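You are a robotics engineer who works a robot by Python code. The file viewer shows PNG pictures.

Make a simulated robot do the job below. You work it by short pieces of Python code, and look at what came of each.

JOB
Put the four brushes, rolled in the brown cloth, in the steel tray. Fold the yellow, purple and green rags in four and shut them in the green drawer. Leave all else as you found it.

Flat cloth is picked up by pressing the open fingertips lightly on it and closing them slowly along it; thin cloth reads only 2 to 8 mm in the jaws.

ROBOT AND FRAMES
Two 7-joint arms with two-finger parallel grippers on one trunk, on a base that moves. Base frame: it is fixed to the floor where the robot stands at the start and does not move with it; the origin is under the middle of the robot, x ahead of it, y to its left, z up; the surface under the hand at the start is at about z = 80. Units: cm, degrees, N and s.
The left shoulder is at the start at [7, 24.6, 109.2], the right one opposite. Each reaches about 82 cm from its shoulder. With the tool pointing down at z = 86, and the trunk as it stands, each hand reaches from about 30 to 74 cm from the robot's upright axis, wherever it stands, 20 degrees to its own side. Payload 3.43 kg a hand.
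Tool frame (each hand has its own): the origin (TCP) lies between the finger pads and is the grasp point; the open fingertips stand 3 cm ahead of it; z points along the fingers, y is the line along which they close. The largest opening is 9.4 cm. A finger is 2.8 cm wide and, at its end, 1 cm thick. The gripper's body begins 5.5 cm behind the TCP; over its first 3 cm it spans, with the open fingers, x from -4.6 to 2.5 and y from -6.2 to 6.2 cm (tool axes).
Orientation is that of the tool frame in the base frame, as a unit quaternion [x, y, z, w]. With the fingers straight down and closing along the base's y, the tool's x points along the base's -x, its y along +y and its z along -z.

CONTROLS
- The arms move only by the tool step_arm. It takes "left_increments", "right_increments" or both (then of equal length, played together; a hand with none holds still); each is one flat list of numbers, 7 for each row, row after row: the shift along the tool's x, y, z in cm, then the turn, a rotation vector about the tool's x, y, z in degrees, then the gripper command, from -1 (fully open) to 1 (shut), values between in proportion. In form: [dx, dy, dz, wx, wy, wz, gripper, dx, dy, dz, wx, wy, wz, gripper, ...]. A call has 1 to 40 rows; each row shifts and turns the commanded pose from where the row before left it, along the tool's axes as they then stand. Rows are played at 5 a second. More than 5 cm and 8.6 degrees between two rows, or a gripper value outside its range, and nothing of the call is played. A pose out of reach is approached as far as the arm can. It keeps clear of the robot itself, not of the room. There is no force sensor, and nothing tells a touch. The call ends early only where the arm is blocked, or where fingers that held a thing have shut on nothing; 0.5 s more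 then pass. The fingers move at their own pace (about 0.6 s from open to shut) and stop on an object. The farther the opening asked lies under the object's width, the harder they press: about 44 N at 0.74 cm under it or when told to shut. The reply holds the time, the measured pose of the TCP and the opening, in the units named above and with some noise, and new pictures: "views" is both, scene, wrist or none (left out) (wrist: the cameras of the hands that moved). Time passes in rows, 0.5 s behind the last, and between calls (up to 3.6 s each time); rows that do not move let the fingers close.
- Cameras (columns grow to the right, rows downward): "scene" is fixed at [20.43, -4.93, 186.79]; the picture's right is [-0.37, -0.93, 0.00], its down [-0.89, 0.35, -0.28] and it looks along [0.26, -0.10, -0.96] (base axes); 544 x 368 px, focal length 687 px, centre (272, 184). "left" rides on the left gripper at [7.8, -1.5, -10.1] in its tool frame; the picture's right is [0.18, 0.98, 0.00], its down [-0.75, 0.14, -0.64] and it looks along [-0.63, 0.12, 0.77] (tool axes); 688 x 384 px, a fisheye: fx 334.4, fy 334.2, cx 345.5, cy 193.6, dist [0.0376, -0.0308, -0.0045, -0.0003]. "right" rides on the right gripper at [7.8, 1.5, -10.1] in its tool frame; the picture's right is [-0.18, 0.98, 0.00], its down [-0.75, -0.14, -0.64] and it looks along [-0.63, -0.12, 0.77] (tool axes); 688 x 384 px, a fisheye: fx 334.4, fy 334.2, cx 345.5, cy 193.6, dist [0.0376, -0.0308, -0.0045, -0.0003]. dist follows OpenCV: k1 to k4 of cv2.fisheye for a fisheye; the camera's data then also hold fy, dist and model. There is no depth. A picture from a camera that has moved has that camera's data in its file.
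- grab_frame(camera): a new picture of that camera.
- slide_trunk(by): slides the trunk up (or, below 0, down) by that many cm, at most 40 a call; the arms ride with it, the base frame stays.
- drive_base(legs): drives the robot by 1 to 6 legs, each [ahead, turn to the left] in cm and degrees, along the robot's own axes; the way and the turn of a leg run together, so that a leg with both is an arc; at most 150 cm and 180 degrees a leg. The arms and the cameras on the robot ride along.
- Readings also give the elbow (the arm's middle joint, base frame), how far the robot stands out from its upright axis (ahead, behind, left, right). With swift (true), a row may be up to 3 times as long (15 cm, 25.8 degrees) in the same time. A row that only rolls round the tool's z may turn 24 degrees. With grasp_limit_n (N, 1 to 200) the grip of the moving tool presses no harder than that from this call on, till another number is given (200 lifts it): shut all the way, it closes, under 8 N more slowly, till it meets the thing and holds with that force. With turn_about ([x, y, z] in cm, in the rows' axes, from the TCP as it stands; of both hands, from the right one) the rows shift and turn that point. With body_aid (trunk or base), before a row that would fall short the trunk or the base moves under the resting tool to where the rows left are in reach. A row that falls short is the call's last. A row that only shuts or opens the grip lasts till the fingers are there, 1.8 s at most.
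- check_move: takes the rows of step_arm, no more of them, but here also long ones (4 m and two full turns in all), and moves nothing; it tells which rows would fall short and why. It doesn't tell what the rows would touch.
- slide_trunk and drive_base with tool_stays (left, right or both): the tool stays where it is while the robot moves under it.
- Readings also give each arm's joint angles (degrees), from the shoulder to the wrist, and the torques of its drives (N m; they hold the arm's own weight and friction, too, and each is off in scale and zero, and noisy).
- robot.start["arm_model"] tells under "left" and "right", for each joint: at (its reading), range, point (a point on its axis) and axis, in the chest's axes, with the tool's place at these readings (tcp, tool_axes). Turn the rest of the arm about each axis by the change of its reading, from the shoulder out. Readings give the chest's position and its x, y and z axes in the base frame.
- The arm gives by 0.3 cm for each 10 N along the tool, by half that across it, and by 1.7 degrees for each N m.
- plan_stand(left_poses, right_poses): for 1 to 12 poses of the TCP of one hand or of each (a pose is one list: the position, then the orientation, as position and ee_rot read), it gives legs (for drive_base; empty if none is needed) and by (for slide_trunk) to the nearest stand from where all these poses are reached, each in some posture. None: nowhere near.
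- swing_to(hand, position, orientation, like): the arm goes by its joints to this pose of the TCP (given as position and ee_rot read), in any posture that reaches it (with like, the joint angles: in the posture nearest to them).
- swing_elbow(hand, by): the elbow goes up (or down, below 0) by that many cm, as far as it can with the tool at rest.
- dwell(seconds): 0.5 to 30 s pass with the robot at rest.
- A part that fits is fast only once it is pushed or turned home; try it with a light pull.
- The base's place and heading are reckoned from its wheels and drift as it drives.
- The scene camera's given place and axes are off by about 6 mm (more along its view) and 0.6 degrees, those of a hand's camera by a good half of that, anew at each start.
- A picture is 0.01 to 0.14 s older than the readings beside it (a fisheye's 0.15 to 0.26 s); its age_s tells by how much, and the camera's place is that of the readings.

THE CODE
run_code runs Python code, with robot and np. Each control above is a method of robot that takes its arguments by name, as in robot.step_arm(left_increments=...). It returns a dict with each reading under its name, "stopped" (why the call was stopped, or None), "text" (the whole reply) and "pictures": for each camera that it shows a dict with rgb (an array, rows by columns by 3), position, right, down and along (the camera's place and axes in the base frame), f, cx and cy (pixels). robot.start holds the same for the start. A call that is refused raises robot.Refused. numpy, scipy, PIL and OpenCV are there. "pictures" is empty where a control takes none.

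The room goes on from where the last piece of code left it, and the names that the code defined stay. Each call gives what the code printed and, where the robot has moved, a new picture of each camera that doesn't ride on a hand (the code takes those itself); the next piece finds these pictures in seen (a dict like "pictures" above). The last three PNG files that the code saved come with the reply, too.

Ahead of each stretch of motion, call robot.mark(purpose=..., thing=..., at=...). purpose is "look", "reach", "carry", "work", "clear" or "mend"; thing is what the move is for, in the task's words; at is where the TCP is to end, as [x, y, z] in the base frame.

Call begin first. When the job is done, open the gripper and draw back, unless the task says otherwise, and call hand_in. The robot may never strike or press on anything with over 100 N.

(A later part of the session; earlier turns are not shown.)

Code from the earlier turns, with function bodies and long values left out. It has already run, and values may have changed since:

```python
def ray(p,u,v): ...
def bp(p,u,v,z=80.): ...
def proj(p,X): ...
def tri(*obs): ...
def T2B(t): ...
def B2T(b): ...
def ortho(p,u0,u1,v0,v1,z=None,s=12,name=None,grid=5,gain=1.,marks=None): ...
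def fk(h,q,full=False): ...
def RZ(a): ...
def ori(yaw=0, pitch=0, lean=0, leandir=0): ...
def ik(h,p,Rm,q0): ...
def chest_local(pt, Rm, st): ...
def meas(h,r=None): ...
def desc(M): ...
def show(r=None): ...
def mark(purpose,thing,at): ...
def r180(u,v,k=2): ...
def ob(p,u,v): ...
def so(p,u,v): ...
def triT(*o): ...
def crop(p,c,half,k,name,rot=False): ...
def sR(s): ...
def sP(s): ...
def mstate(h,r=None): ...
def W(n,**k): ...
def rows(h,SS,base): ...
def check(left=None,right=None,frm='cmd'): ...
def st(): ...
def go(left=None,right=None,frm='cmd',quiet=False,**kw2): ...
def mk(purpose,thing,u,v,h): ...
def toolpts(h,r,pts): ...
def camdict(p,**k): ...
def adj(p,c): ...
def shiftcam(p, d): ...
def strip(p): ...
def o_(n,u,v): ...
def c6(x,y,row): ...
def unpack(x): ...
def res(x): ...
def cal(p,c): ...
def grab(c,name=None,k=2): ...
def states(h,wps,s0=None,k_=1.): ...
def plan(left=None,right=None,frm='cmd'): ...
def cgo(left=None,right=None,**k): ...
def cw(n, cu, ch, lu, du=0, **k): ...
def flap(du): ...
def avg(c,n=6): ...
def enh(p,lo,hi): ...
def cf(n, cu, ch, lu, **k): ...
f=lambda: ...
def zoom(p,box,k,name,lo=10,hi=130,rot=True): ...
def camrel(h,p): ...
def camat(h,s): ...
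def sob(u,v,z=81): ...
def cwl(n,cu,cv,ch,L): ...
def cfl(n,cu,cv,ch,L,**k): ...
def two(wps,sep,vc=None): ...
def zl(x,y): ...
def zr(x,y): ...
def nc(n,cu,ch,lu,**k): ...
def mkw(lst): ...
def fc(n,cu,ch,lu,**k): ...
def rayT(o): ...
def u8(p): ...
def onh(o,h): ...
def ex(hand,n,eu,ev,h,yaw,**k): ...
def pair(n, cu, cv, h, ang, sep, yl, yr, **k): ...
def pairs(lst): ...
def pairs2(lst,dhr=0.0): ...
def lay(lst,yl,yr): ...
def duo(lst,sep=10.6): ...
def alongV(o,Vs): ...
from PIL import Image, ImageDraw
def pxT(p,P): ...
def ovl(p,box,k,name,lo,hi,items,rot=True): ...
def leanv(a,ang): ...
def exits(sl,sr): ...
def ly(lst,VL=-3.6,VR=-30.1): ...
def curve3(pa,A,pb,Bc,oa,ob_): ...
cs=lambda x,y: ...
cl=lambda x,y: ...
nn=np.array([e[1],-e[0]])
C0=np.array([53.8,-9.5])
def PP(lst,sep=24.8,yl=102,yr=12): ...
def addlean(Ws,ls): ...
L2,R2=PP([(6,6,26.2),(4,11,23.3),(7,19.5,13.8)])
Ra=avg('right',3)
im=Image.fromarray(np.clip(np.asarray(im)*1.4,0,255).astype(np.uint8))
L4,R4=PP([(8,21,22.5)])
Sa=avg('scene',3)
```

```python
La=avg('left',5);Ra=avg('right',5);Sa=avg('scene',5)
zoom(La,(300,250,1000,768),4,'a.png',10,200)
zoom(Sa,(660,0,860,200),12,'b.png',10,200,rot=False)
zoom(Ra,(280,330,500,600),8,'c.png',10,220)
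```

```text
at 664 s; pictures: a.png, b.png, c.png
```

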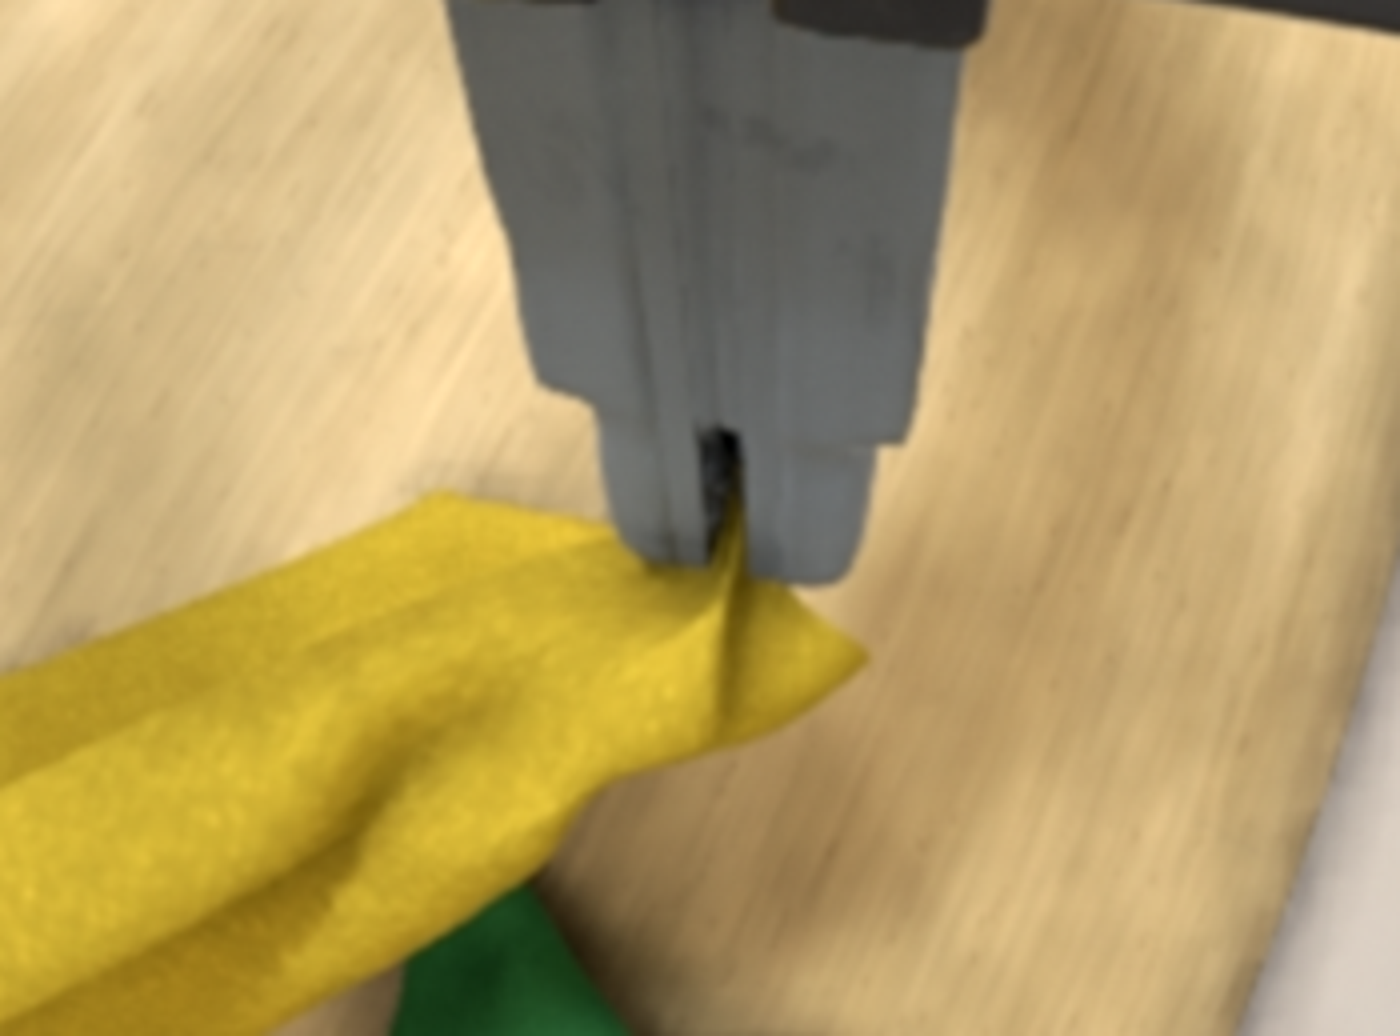

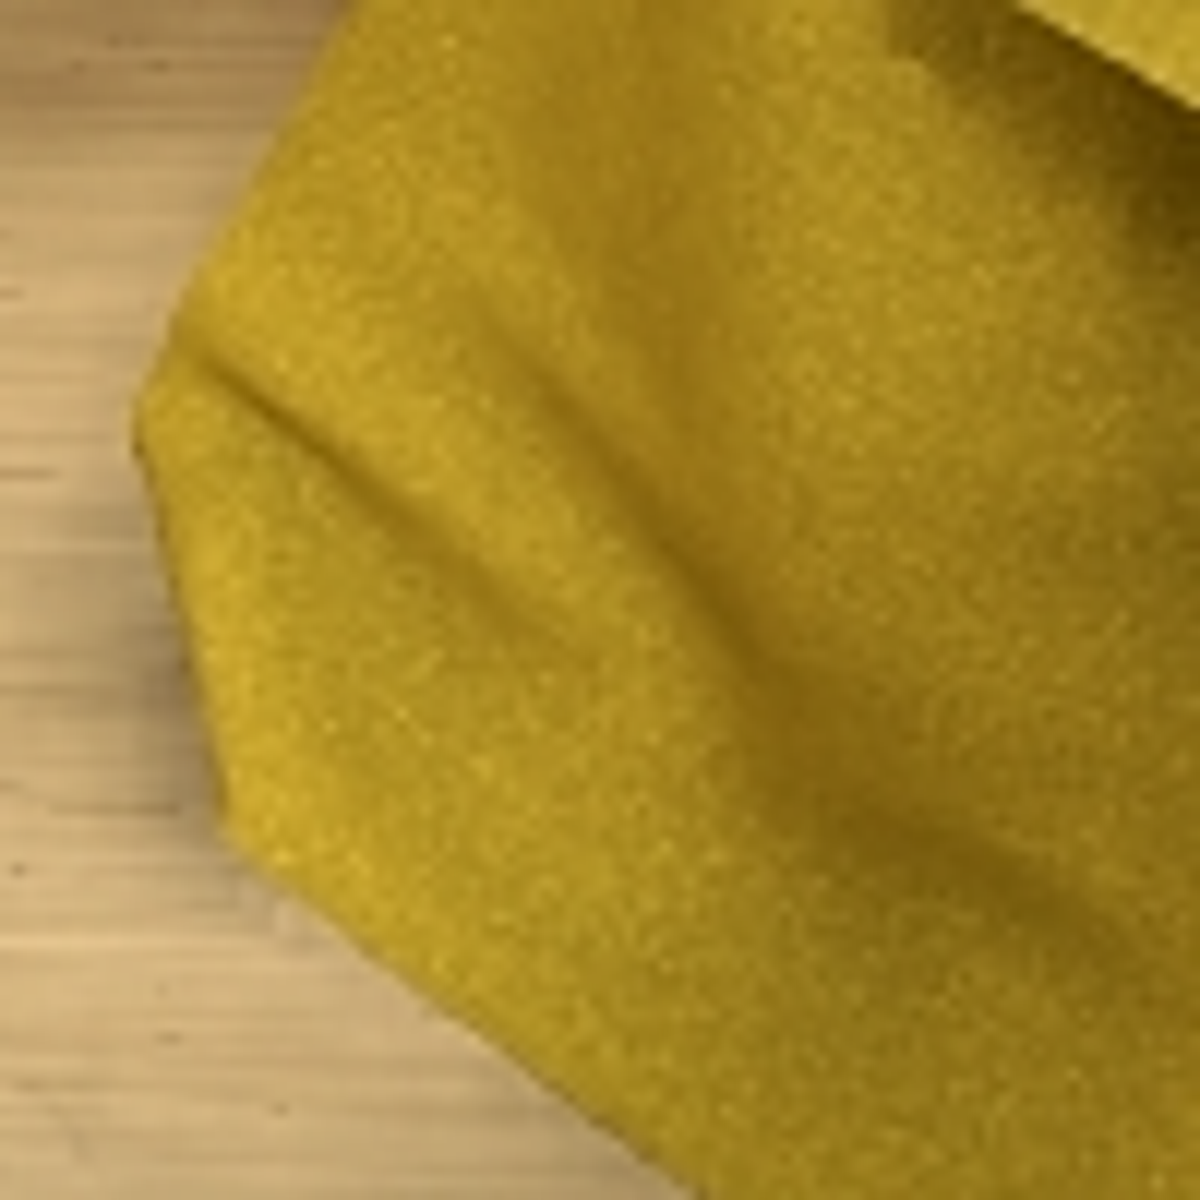

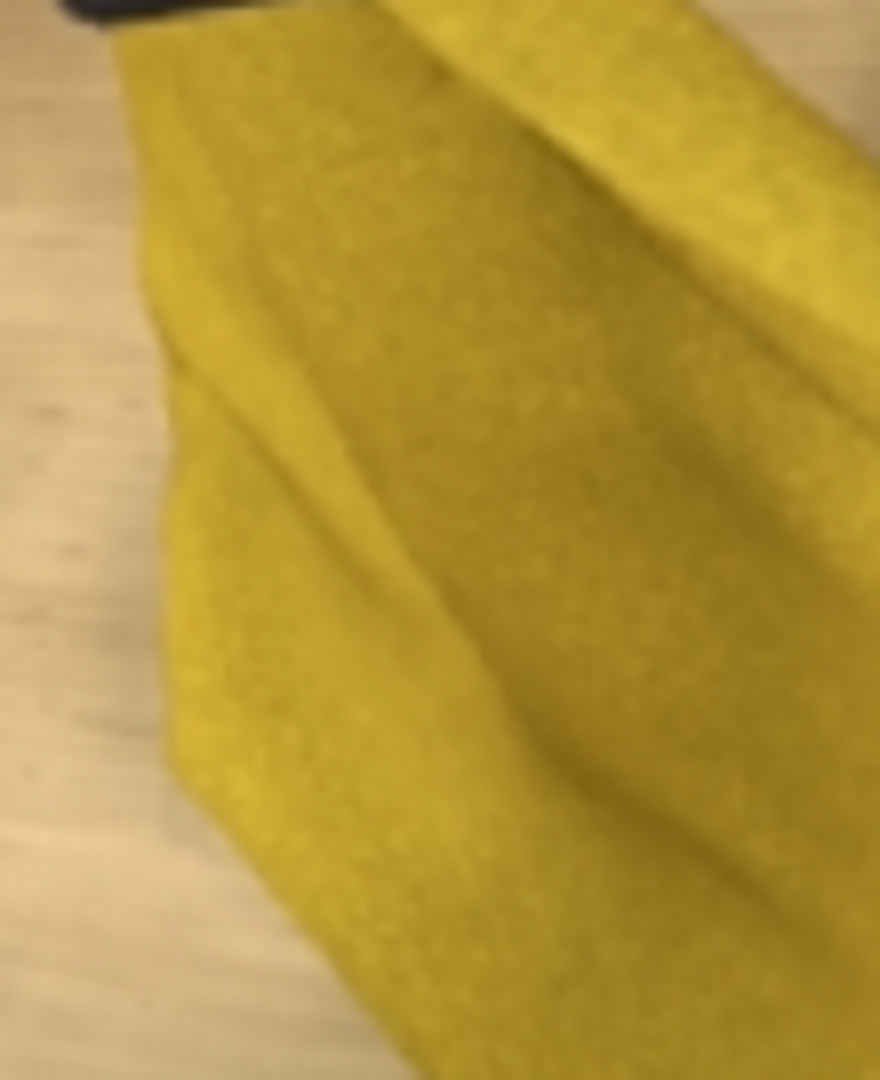

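```python
mk('mend','yellow rag',*(C0-2*nn),31)
L5,R5=PP([(6,20.5,31),(9,-2,31)]); addlean(L5,[(20,-15),(0,0)])
cgo(L5,R5); robot.dwell(seconds=0.6)
Sa=avg('scene',4);La=avg('left',4);Ra=avg('right',4)
zoom(Sa,(540,80,960,420),6,'a.png',10,200,rot=False); zoom(Ra,(260,300,820,720),5,'b.png',10,220)
```

```text
check: every row is in reach
left meas [ 58.58   3.35  30.9  101.89   0.36   0.2    0.25] err [-0.01 -0.01 -0.1  -0.11  0.36  0.2 ] q [130.  18.  85.  91.  87. 119. -45.] tq [10.83  4.38  7.11 -3.22 -0.1   0.02 -0.06]
right meas [ 43.98 -19.25  30.92  12.32   0.03  -0.11   0.17] err [-0.02 -0.15 -0.08  0.32  0.03 -0.11] q [ 157.   70.   74.  133.   12. -138.  108.] tq [ 5.42 -5.72  3.01 -3.99  0.06 -0.12  0.07]
t 667.7 chest z 109.36 stopped None
at 669 s; pictures: scene, a.png, b.png
```

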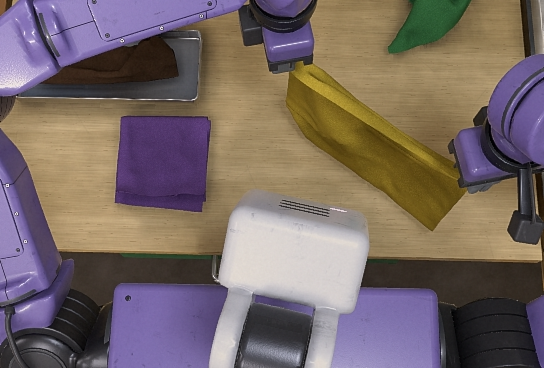

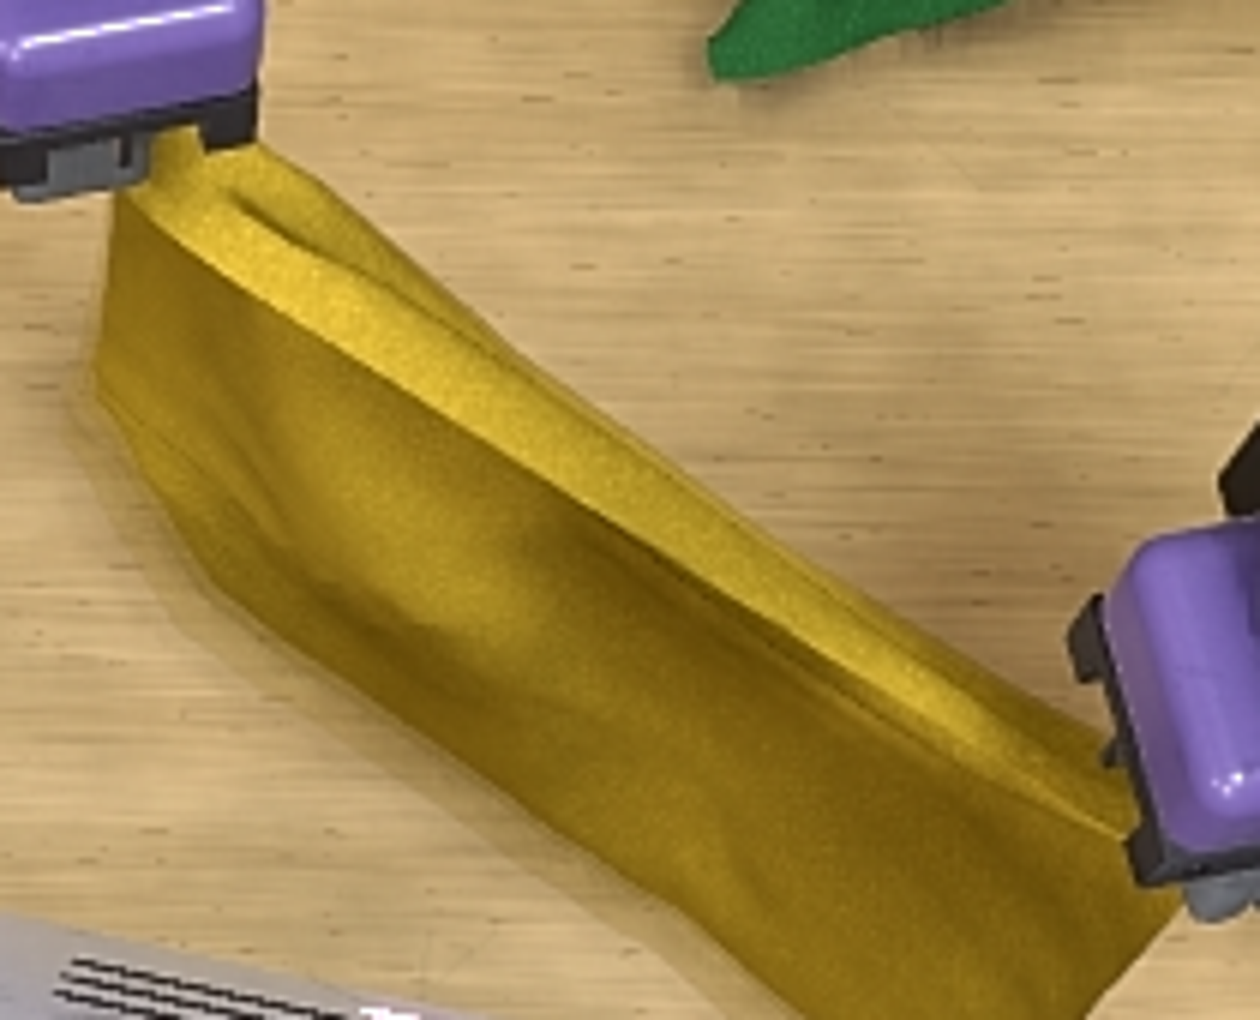

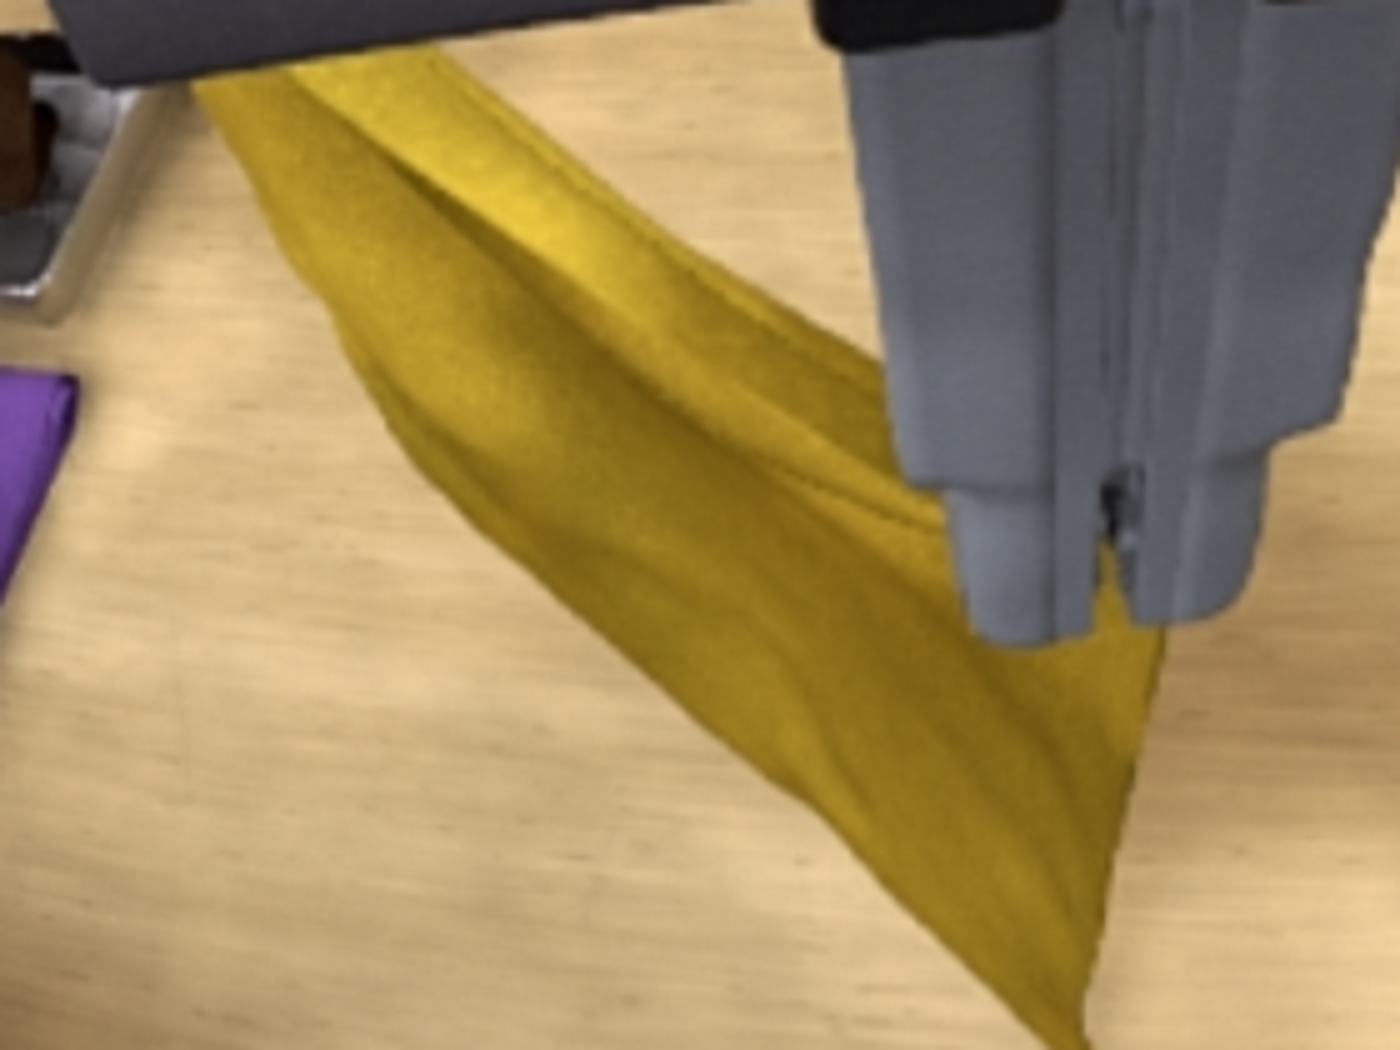

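```python
mk('work','yellow rag',*(C0+19.5*nn),13.8)
L2,R2=PP([(6,4.5,26.6),(4,10,23.3),(7,19.5,13.8)]); addlean(L2,[(4,-3),(9,-7),(15,-11)])
cgo(L2,R2)
Sa=avg('scene',3);La=avg('left',3);Ra=avg('right',3)
ortho(enh(Sa,0,200),44,80,-38,10,z=80.2,s=24,grid=2,name='a.png')
```

```text
check: every row is in reach
left meas [ 76.64  -8.35  13.73 102.07  14.94 -10.92   0.25] err [ 0.02  0.01 -0.07  0.07 -0.06  0.08] q [103.  -2.  80.  62.  74.  84. -38.] tq [15.53  2.72  7.13 -1.23 -0.47 -0.39 -0.02]
right meas [ 62.02 -30.91  13.69  12.32   0.14  -0.07   0.18] err [-0.01 -0.1  -0.11  0.32  0.14 -0.07] q [ 121.   76.   66.  114.  -43. -114.   62.] tq [ 9.19 -4.91  6.33 -0.32 -0.12 -0.17 -0.02]
t 673.2 chest z 109.3 stopped None
at 673 s; pictures: scene, a.png
```

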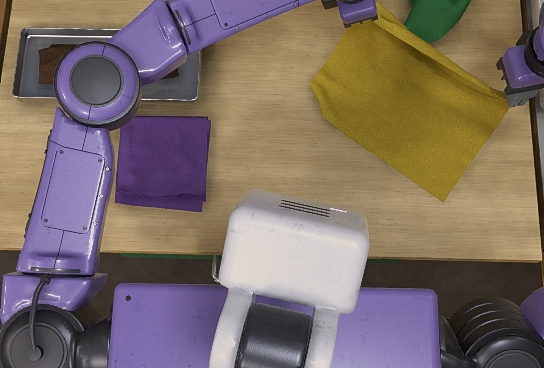

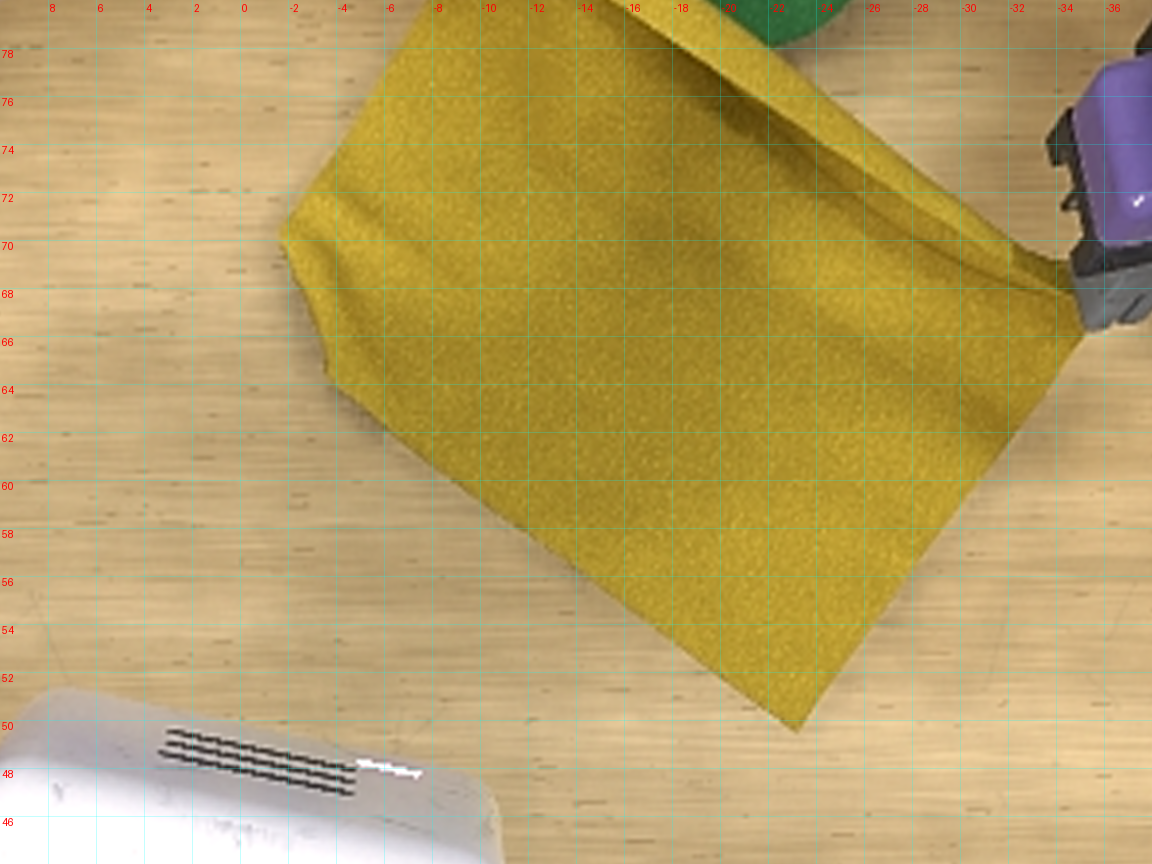

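```python
ang=53.3; e=np.array([np.cos(np.radians(ang)),np.sin(np.radians(ang))]); nn=np.array([e[1],-e[0]])
C0=np.array([49.5,-23.2])+14.55*e
L3,R3=PP([(3,12.8,11.6),(3,8,9.7),(3,4,6),(2,1.9,2.7),(2,1.6,0.9)],sep=25.0,yl=98,yr=8); addlean(L3,[(10,-8),(5,-4),(1,-1),(0,0),(0,0)])
mk('work','yellow rag',*(C0+1.6*nn),0.9)
cgo(L3,R3)
Sa=avg('scene',3);La=avg('left',3);Ra=avg('right',3)
ortho(enh(Sa,0,200),44,80,-38,10,z=80.4,s=24,grid=2,name='a.png'); zoom(La,(300,300,1000,768),3,'b.png',10,220); zoom(Ra,(300,300,1000,768),3,'c.png',10,220)
```

```text
check: every row is in reach
left meas [66.8  -1.08  0.84 97.97 -0.14  0.21  0.25] err [ 0.04  0.   -0.06 -0.03 -0.14  0.21] q [ 97.   6.  71.  80.  75.  88. -36.] tq [13.85  2.38  7.86 -0.48 -0.28 -0.16 -0.04]
right meas [ 50.57 -22.76   0.92   8.06  -0.44  -0.12   0.17] err [-0.05 -0.05  0.02  0.06 -0.44 -0.12] q [112.  82.  54. 141. -71. -94.  80.] tq [ 6.13 -2.96  4.55  1.92 -0.09 -0.14 -0.02]
t 676.4 chest z 109.3 stopped None
at 677 s; pictures: scene, a.png, b.png, c.png
```

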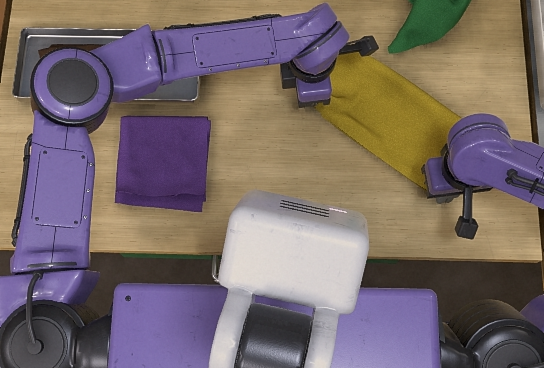

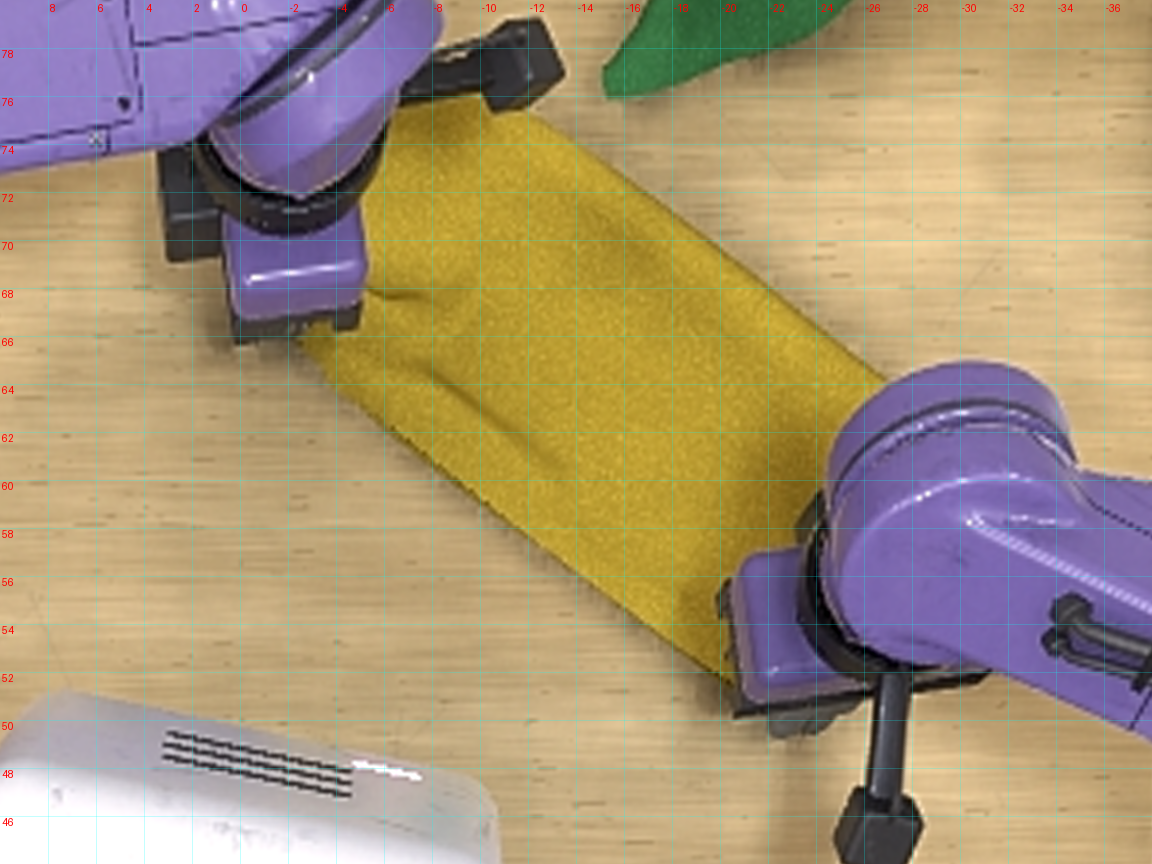

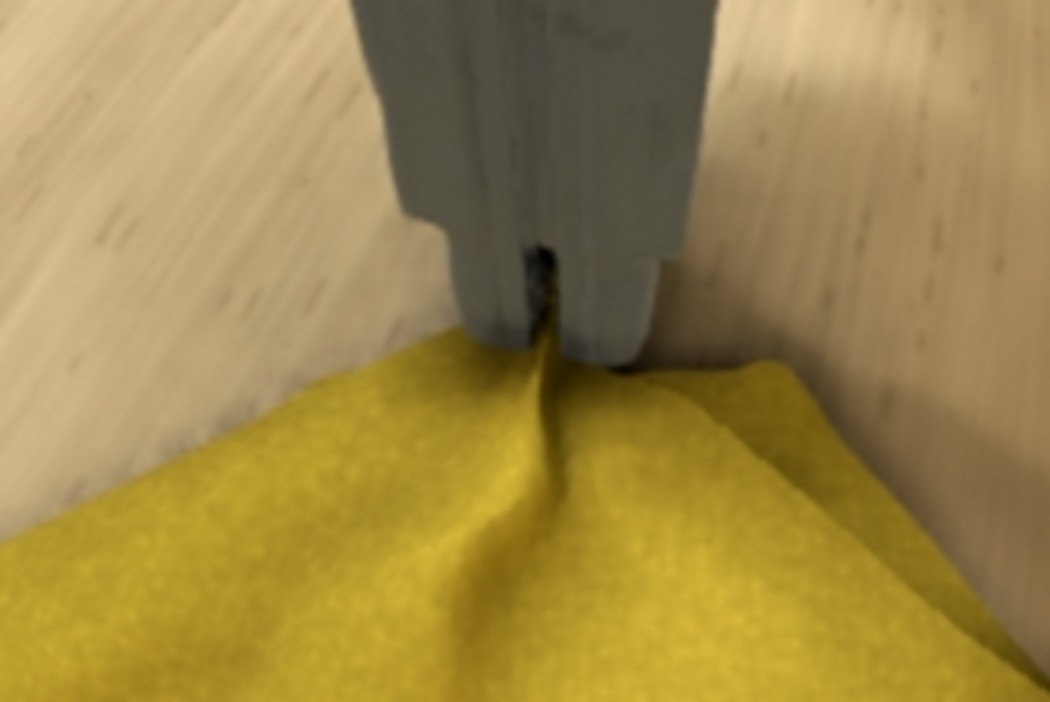

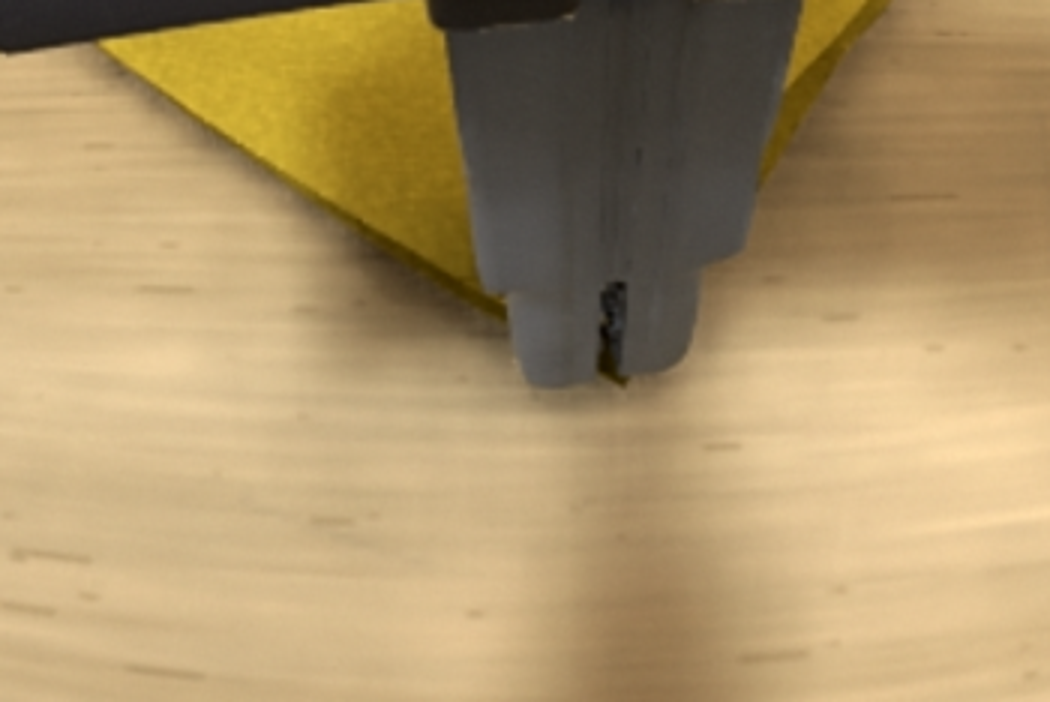

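```python
mk('clear','yellow rag',*(C0+1.6*nn),5)
go([W(2,w=3.2),W(3,h=5)],[W(2,w=3.2),W(3,h=6)],quiet=True)
Sa=avg('scene',2)
E0=np.array([67.0,0.0])
def dw(n,t,s,h,yaw,a,b,**k):
    # t along nn, s along -e from E0 ; a lean toward -e ; b lean toward nn
    p=E0+t*nn-s*e; l=-a*e+b*nn
    return W(n,u=p[0],v=p[1],h=h,yaw=yaw,lu=l[0],lv=l[1],**k)
mk('reach','yellow rag',73,-6,0)
cgo([dw(16,4.0,0.75,5,-30,4,3,w=3.3)],[W(6,u=60,v=-24,h=8,yaw=58),dw(11,14.2,0.75,5,143,4,-9,w=3.3)])
Sa=avg('scene',3);La=avg('left',4);Ra=avg('right',4)
ortho(enh(Sa,0,200),44,80,-38,10,z=80.4,s=24,grid=2,name='a.png'); grab('left','b.png'); grab('right','c.png')
```

```text
check: every row is in reach
left meas [ 69.8   -3.03   4.9  -29.86   0.05  -4.71   3.14] err [ 0.05 -0.04 -0.1   0.14  0.04  0.29] q [ 101.    4.   71.   73.   84.   85. -170.] tq [14.65  2.91  7.63 -1.23 -0.14 -0.08  0.03]
right meas [ 77.81  -9.09   4.92 143.04  -9.88   2.39   3.17] err [-0.13 -0.   -0.08  0.04 -0.27  0.21] q [  90.   19.   84.   56.  -42. -112.  -70.] tq [17.44 -0.67  5.45  0.31  0.01 -0.1  -0.04]
t 683.5 chest z 109.3 stopped None
at 684 s; pictures: scene, a.png, b.png, c.png
```

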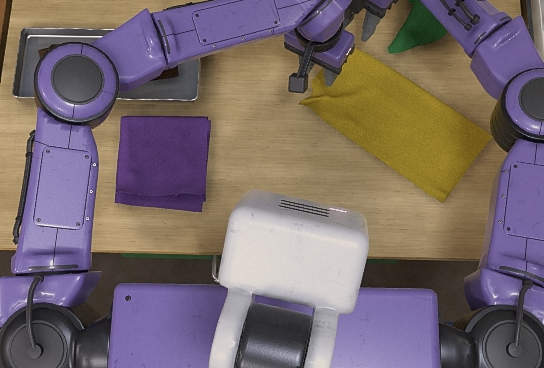

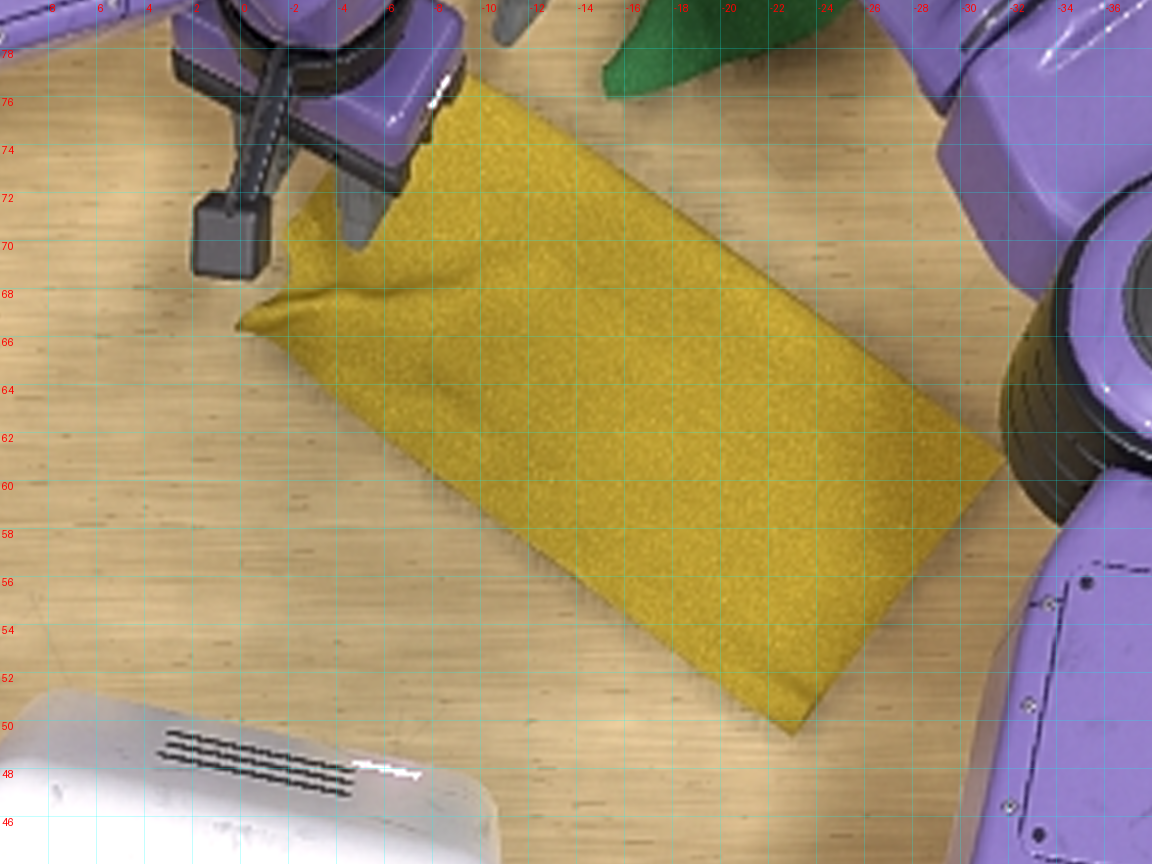

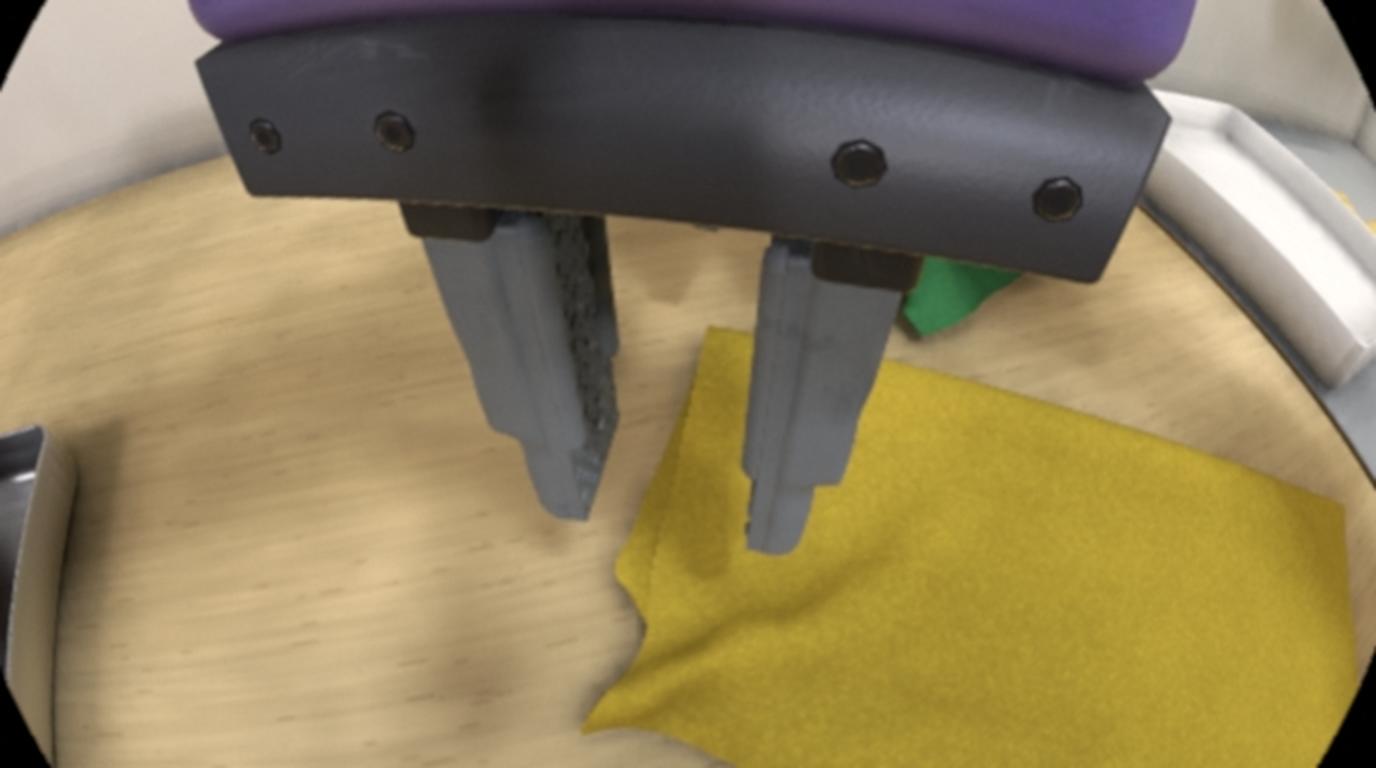

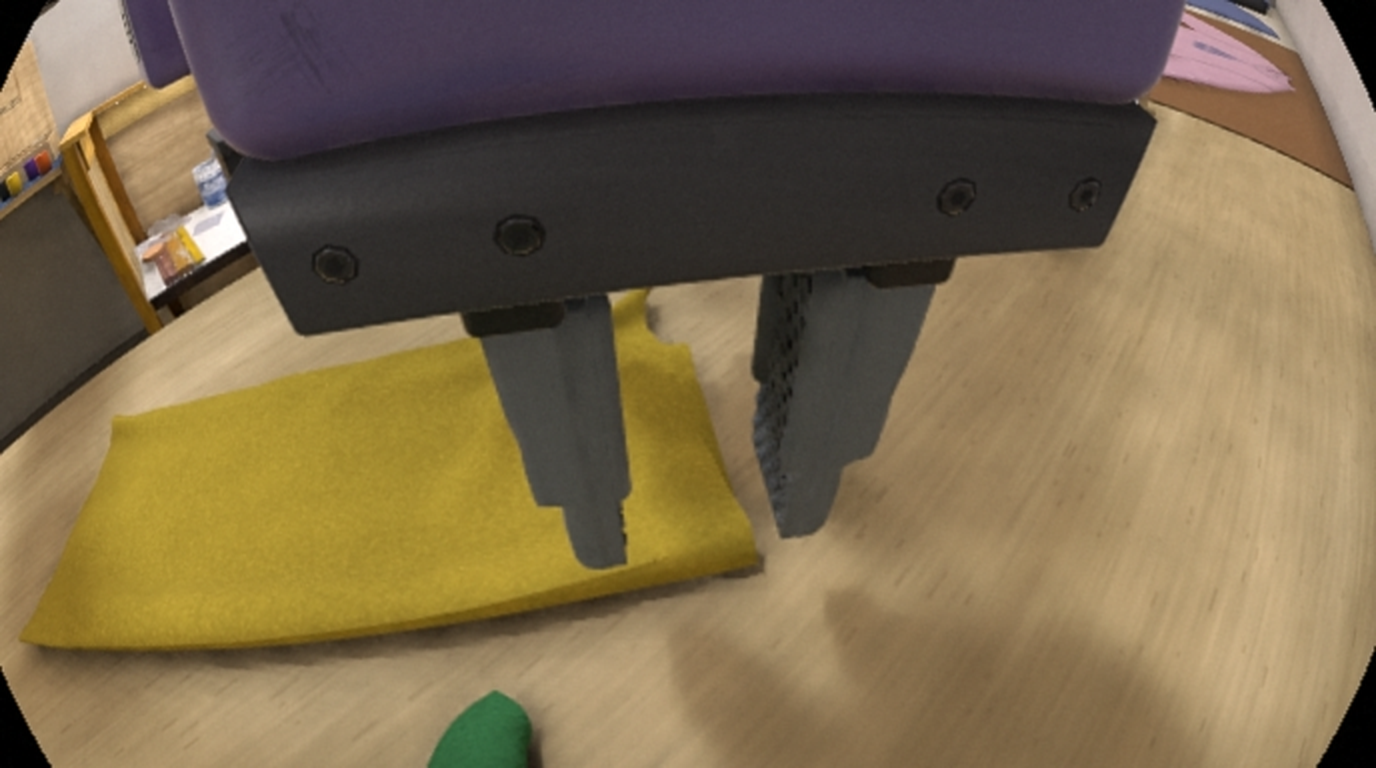

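```python
def ts(P): d=np.array(P[:2])-E0; return np.round([d@nn,-d@e,P[2]-80],2)
print('fold corner',ts(triT(ob(La,708,326),ob(Ra,757,563))[0]))
print('ear',ts(triT(ob(La,615,572),ob(Ra,688,345))[0]))
print('tip',ts(triT(ob(La,583,733),so(Sa,600,209))[0]))
for q in ((690,400),(672,470),(657,550),(647,627)): print('top',q,ts(onh(ob(La,*q),0.6)))
for q in ((690,400),(660,470),(632,535)): print('bot',q,ts(onh(ob(La,*q),0.3)))
for q in ((887,402),(985,272)): print('right end',ts(onh(so(Sa,*q),0.3)))
zoom(La,(540,300,840,768),5,'a.png',10,200)
```

```text
fold corner [13.61 -0.81  0.45]
ear [ 3.38 -0.58  0.57]
tip [-1.11  0.57  1.45]
top (690, 400) [ 9.92 -0.41  0.6 ]
top (672, 470) [ 7.08 -0.04  0.6 ]
top (657, 550) [4.38 0.35 0.6 ]
top (647, 627) [2.16 0.89 0.6 ]
bot (690, 400) [10.14 -0.45  0.3 ]
bot (660, 470) [ 7.14 -0.46  0.3 ]
bot (632, 535) [ 4.72 -0.53  0.3 ]
right end [-0.01 28.94  0.3 ]
right end [14.31 29.24  0.3 ]
at 684 s; pictures: a.png
```

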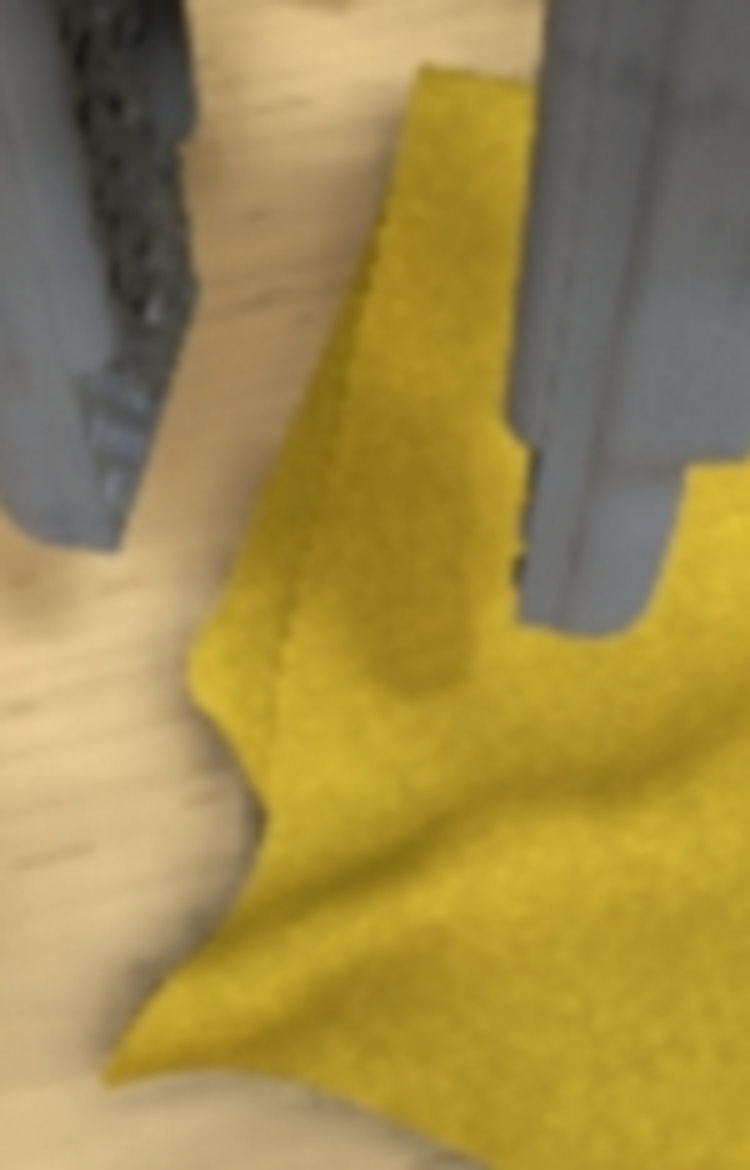

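```python
mk('reach','yellow rag',73,-6,0)
Lw=[dw(4,3.6,0.65,0.8,-30,4,2,w=3.8),dw(2,3.6,0.65,0.1,-30,4,2),dw(6,3.6,2.4,0.0,-30,4,2,w=0)]
Rw=[dw(4,13.3,0.1,0.9,143,4,-9,w=3.3),dw(2,13.3,0.1,0.25,143,4,-9),dw(6,13.3,1.6,0.15,143,4,-9,w=0)]
cgo(Lw,Rw,grasp_limit_n=20)
La=avg('left',3);Ra=avg('right',3)
zoom(La,(450,380,950,768),4,'a.png',0,220); zoom(Ra,(450,380,950,768),4,'b.png',0,220)
```

```text
check: every row is in reach
left meas [ 68.48  -4.09   0.44 -29.86  -0.53  -4.79   0.38] err [ 0.03 -0.01  0.44  0.14  0.26 -0.39] q [  96.    2.   69.   72.   82.   81. -166.] tq [10.46  0.08  4.49 -0.07  0.02  0.1  -0.06]
right meas [ 76.59  -9.34   0.5  143.04  -9.68   2.13   0.17] err [-0.12 -0.11  0.35  0.04 -0.07 -0.04] q [  86.   21.   83.   60.  -48. -106.  -72.] tq [12.29 -2.03  3.24  0.81  0.23 -0.07 -0.06]
t 686.9 chest z 109.44 stopped None
at 688 s; pictures: scene, a.png, b.png
```

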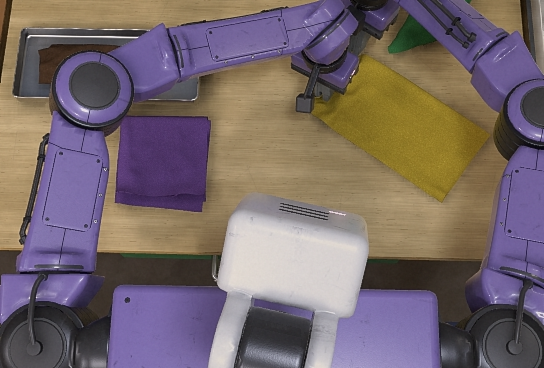

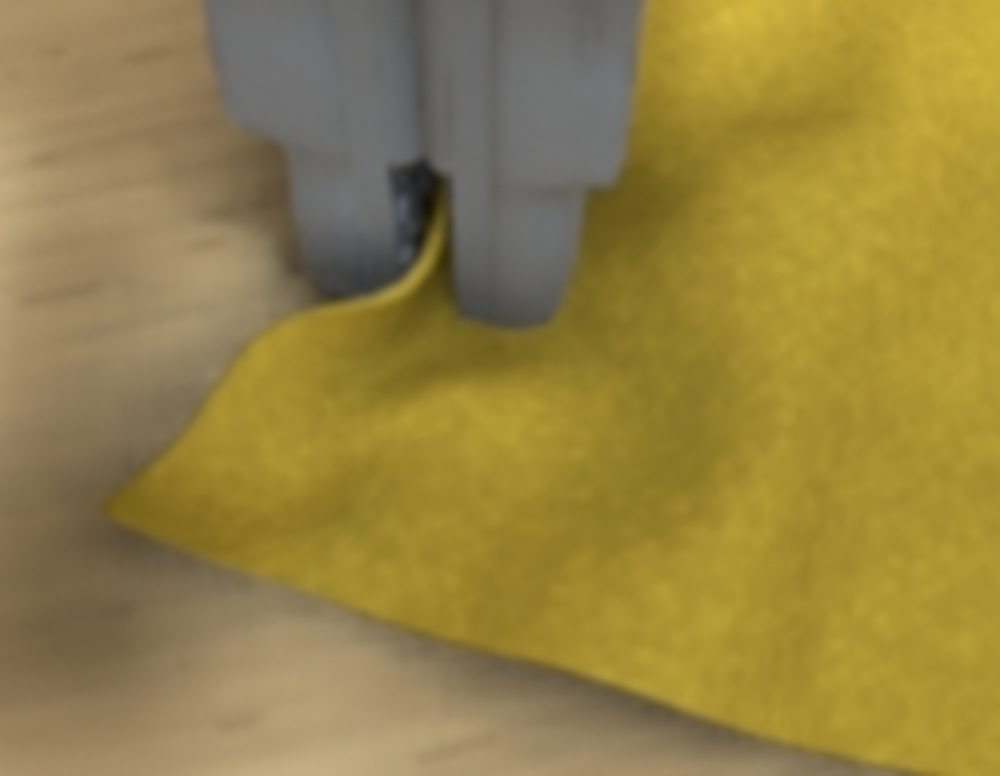

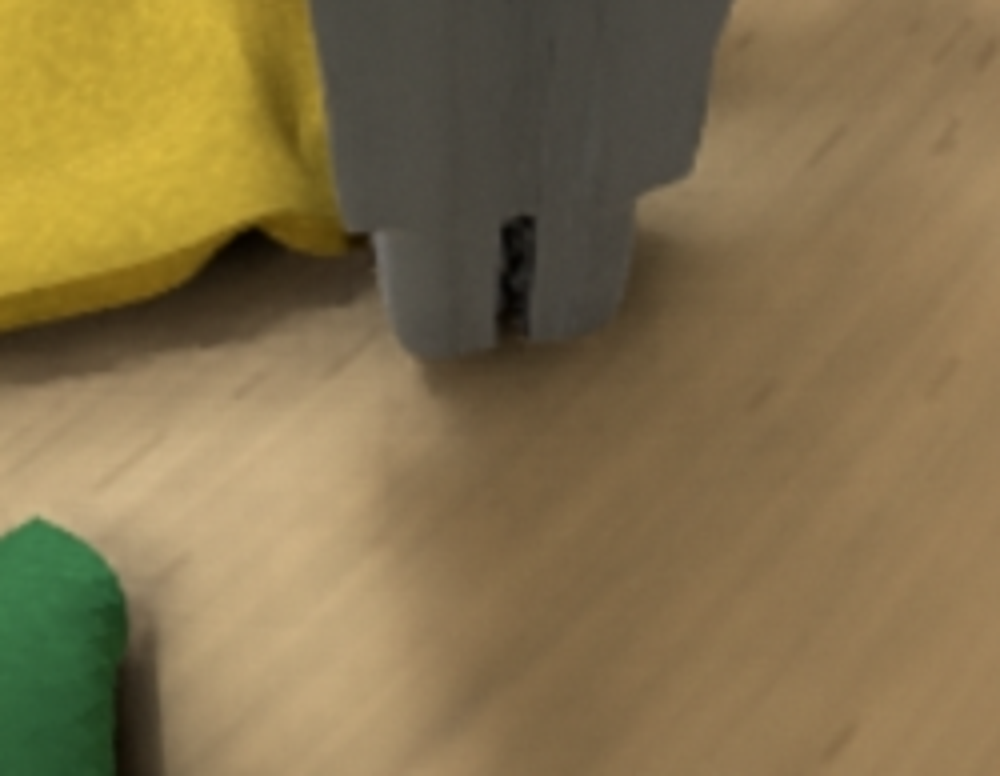

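```python
mk('work','yellow rag',71,-8,6)
cgo([dw(4,3.6,3.6,5.5,-30,2,2)],[dw(4,13.2,3.0,5.5,143,2,-9)])
La=avg('left',3);Ra=avg('right',3)
zoom(La,(350,280,1050,768),4,'a.png',0,220); zoom(Ra,(250,280,950,768),4,'b.png',0,220)
```

```text
check: every row is in reach
left meas [ 67.74  -5.08   5.43 -30.27   0.5   -2.91   0.35] err [ 0.01 -0.04 -0.07 -0.27  0.09 -0.11] q [ 102.    0.   71.   74.   83.   87. -166.] tq [14.55  2.87  7.64 -1.52 -0.11 -0.04 -0.02]
right meas [ 75.74 -10.32   5.46 143.1   -8.41   3.93   0.18] err [-0.05 -0.03 -0.04  0.1   0.    0.16] q [  92.   27.   83.   69.  -43. -108.  -68.] tq [17.41 -0.38  5.83  0.18  0.18 -0.25  0.03]
t 689.0 chest z 109.42 stopped None
at 689 s; pictures: scene, a.png, b.png
```

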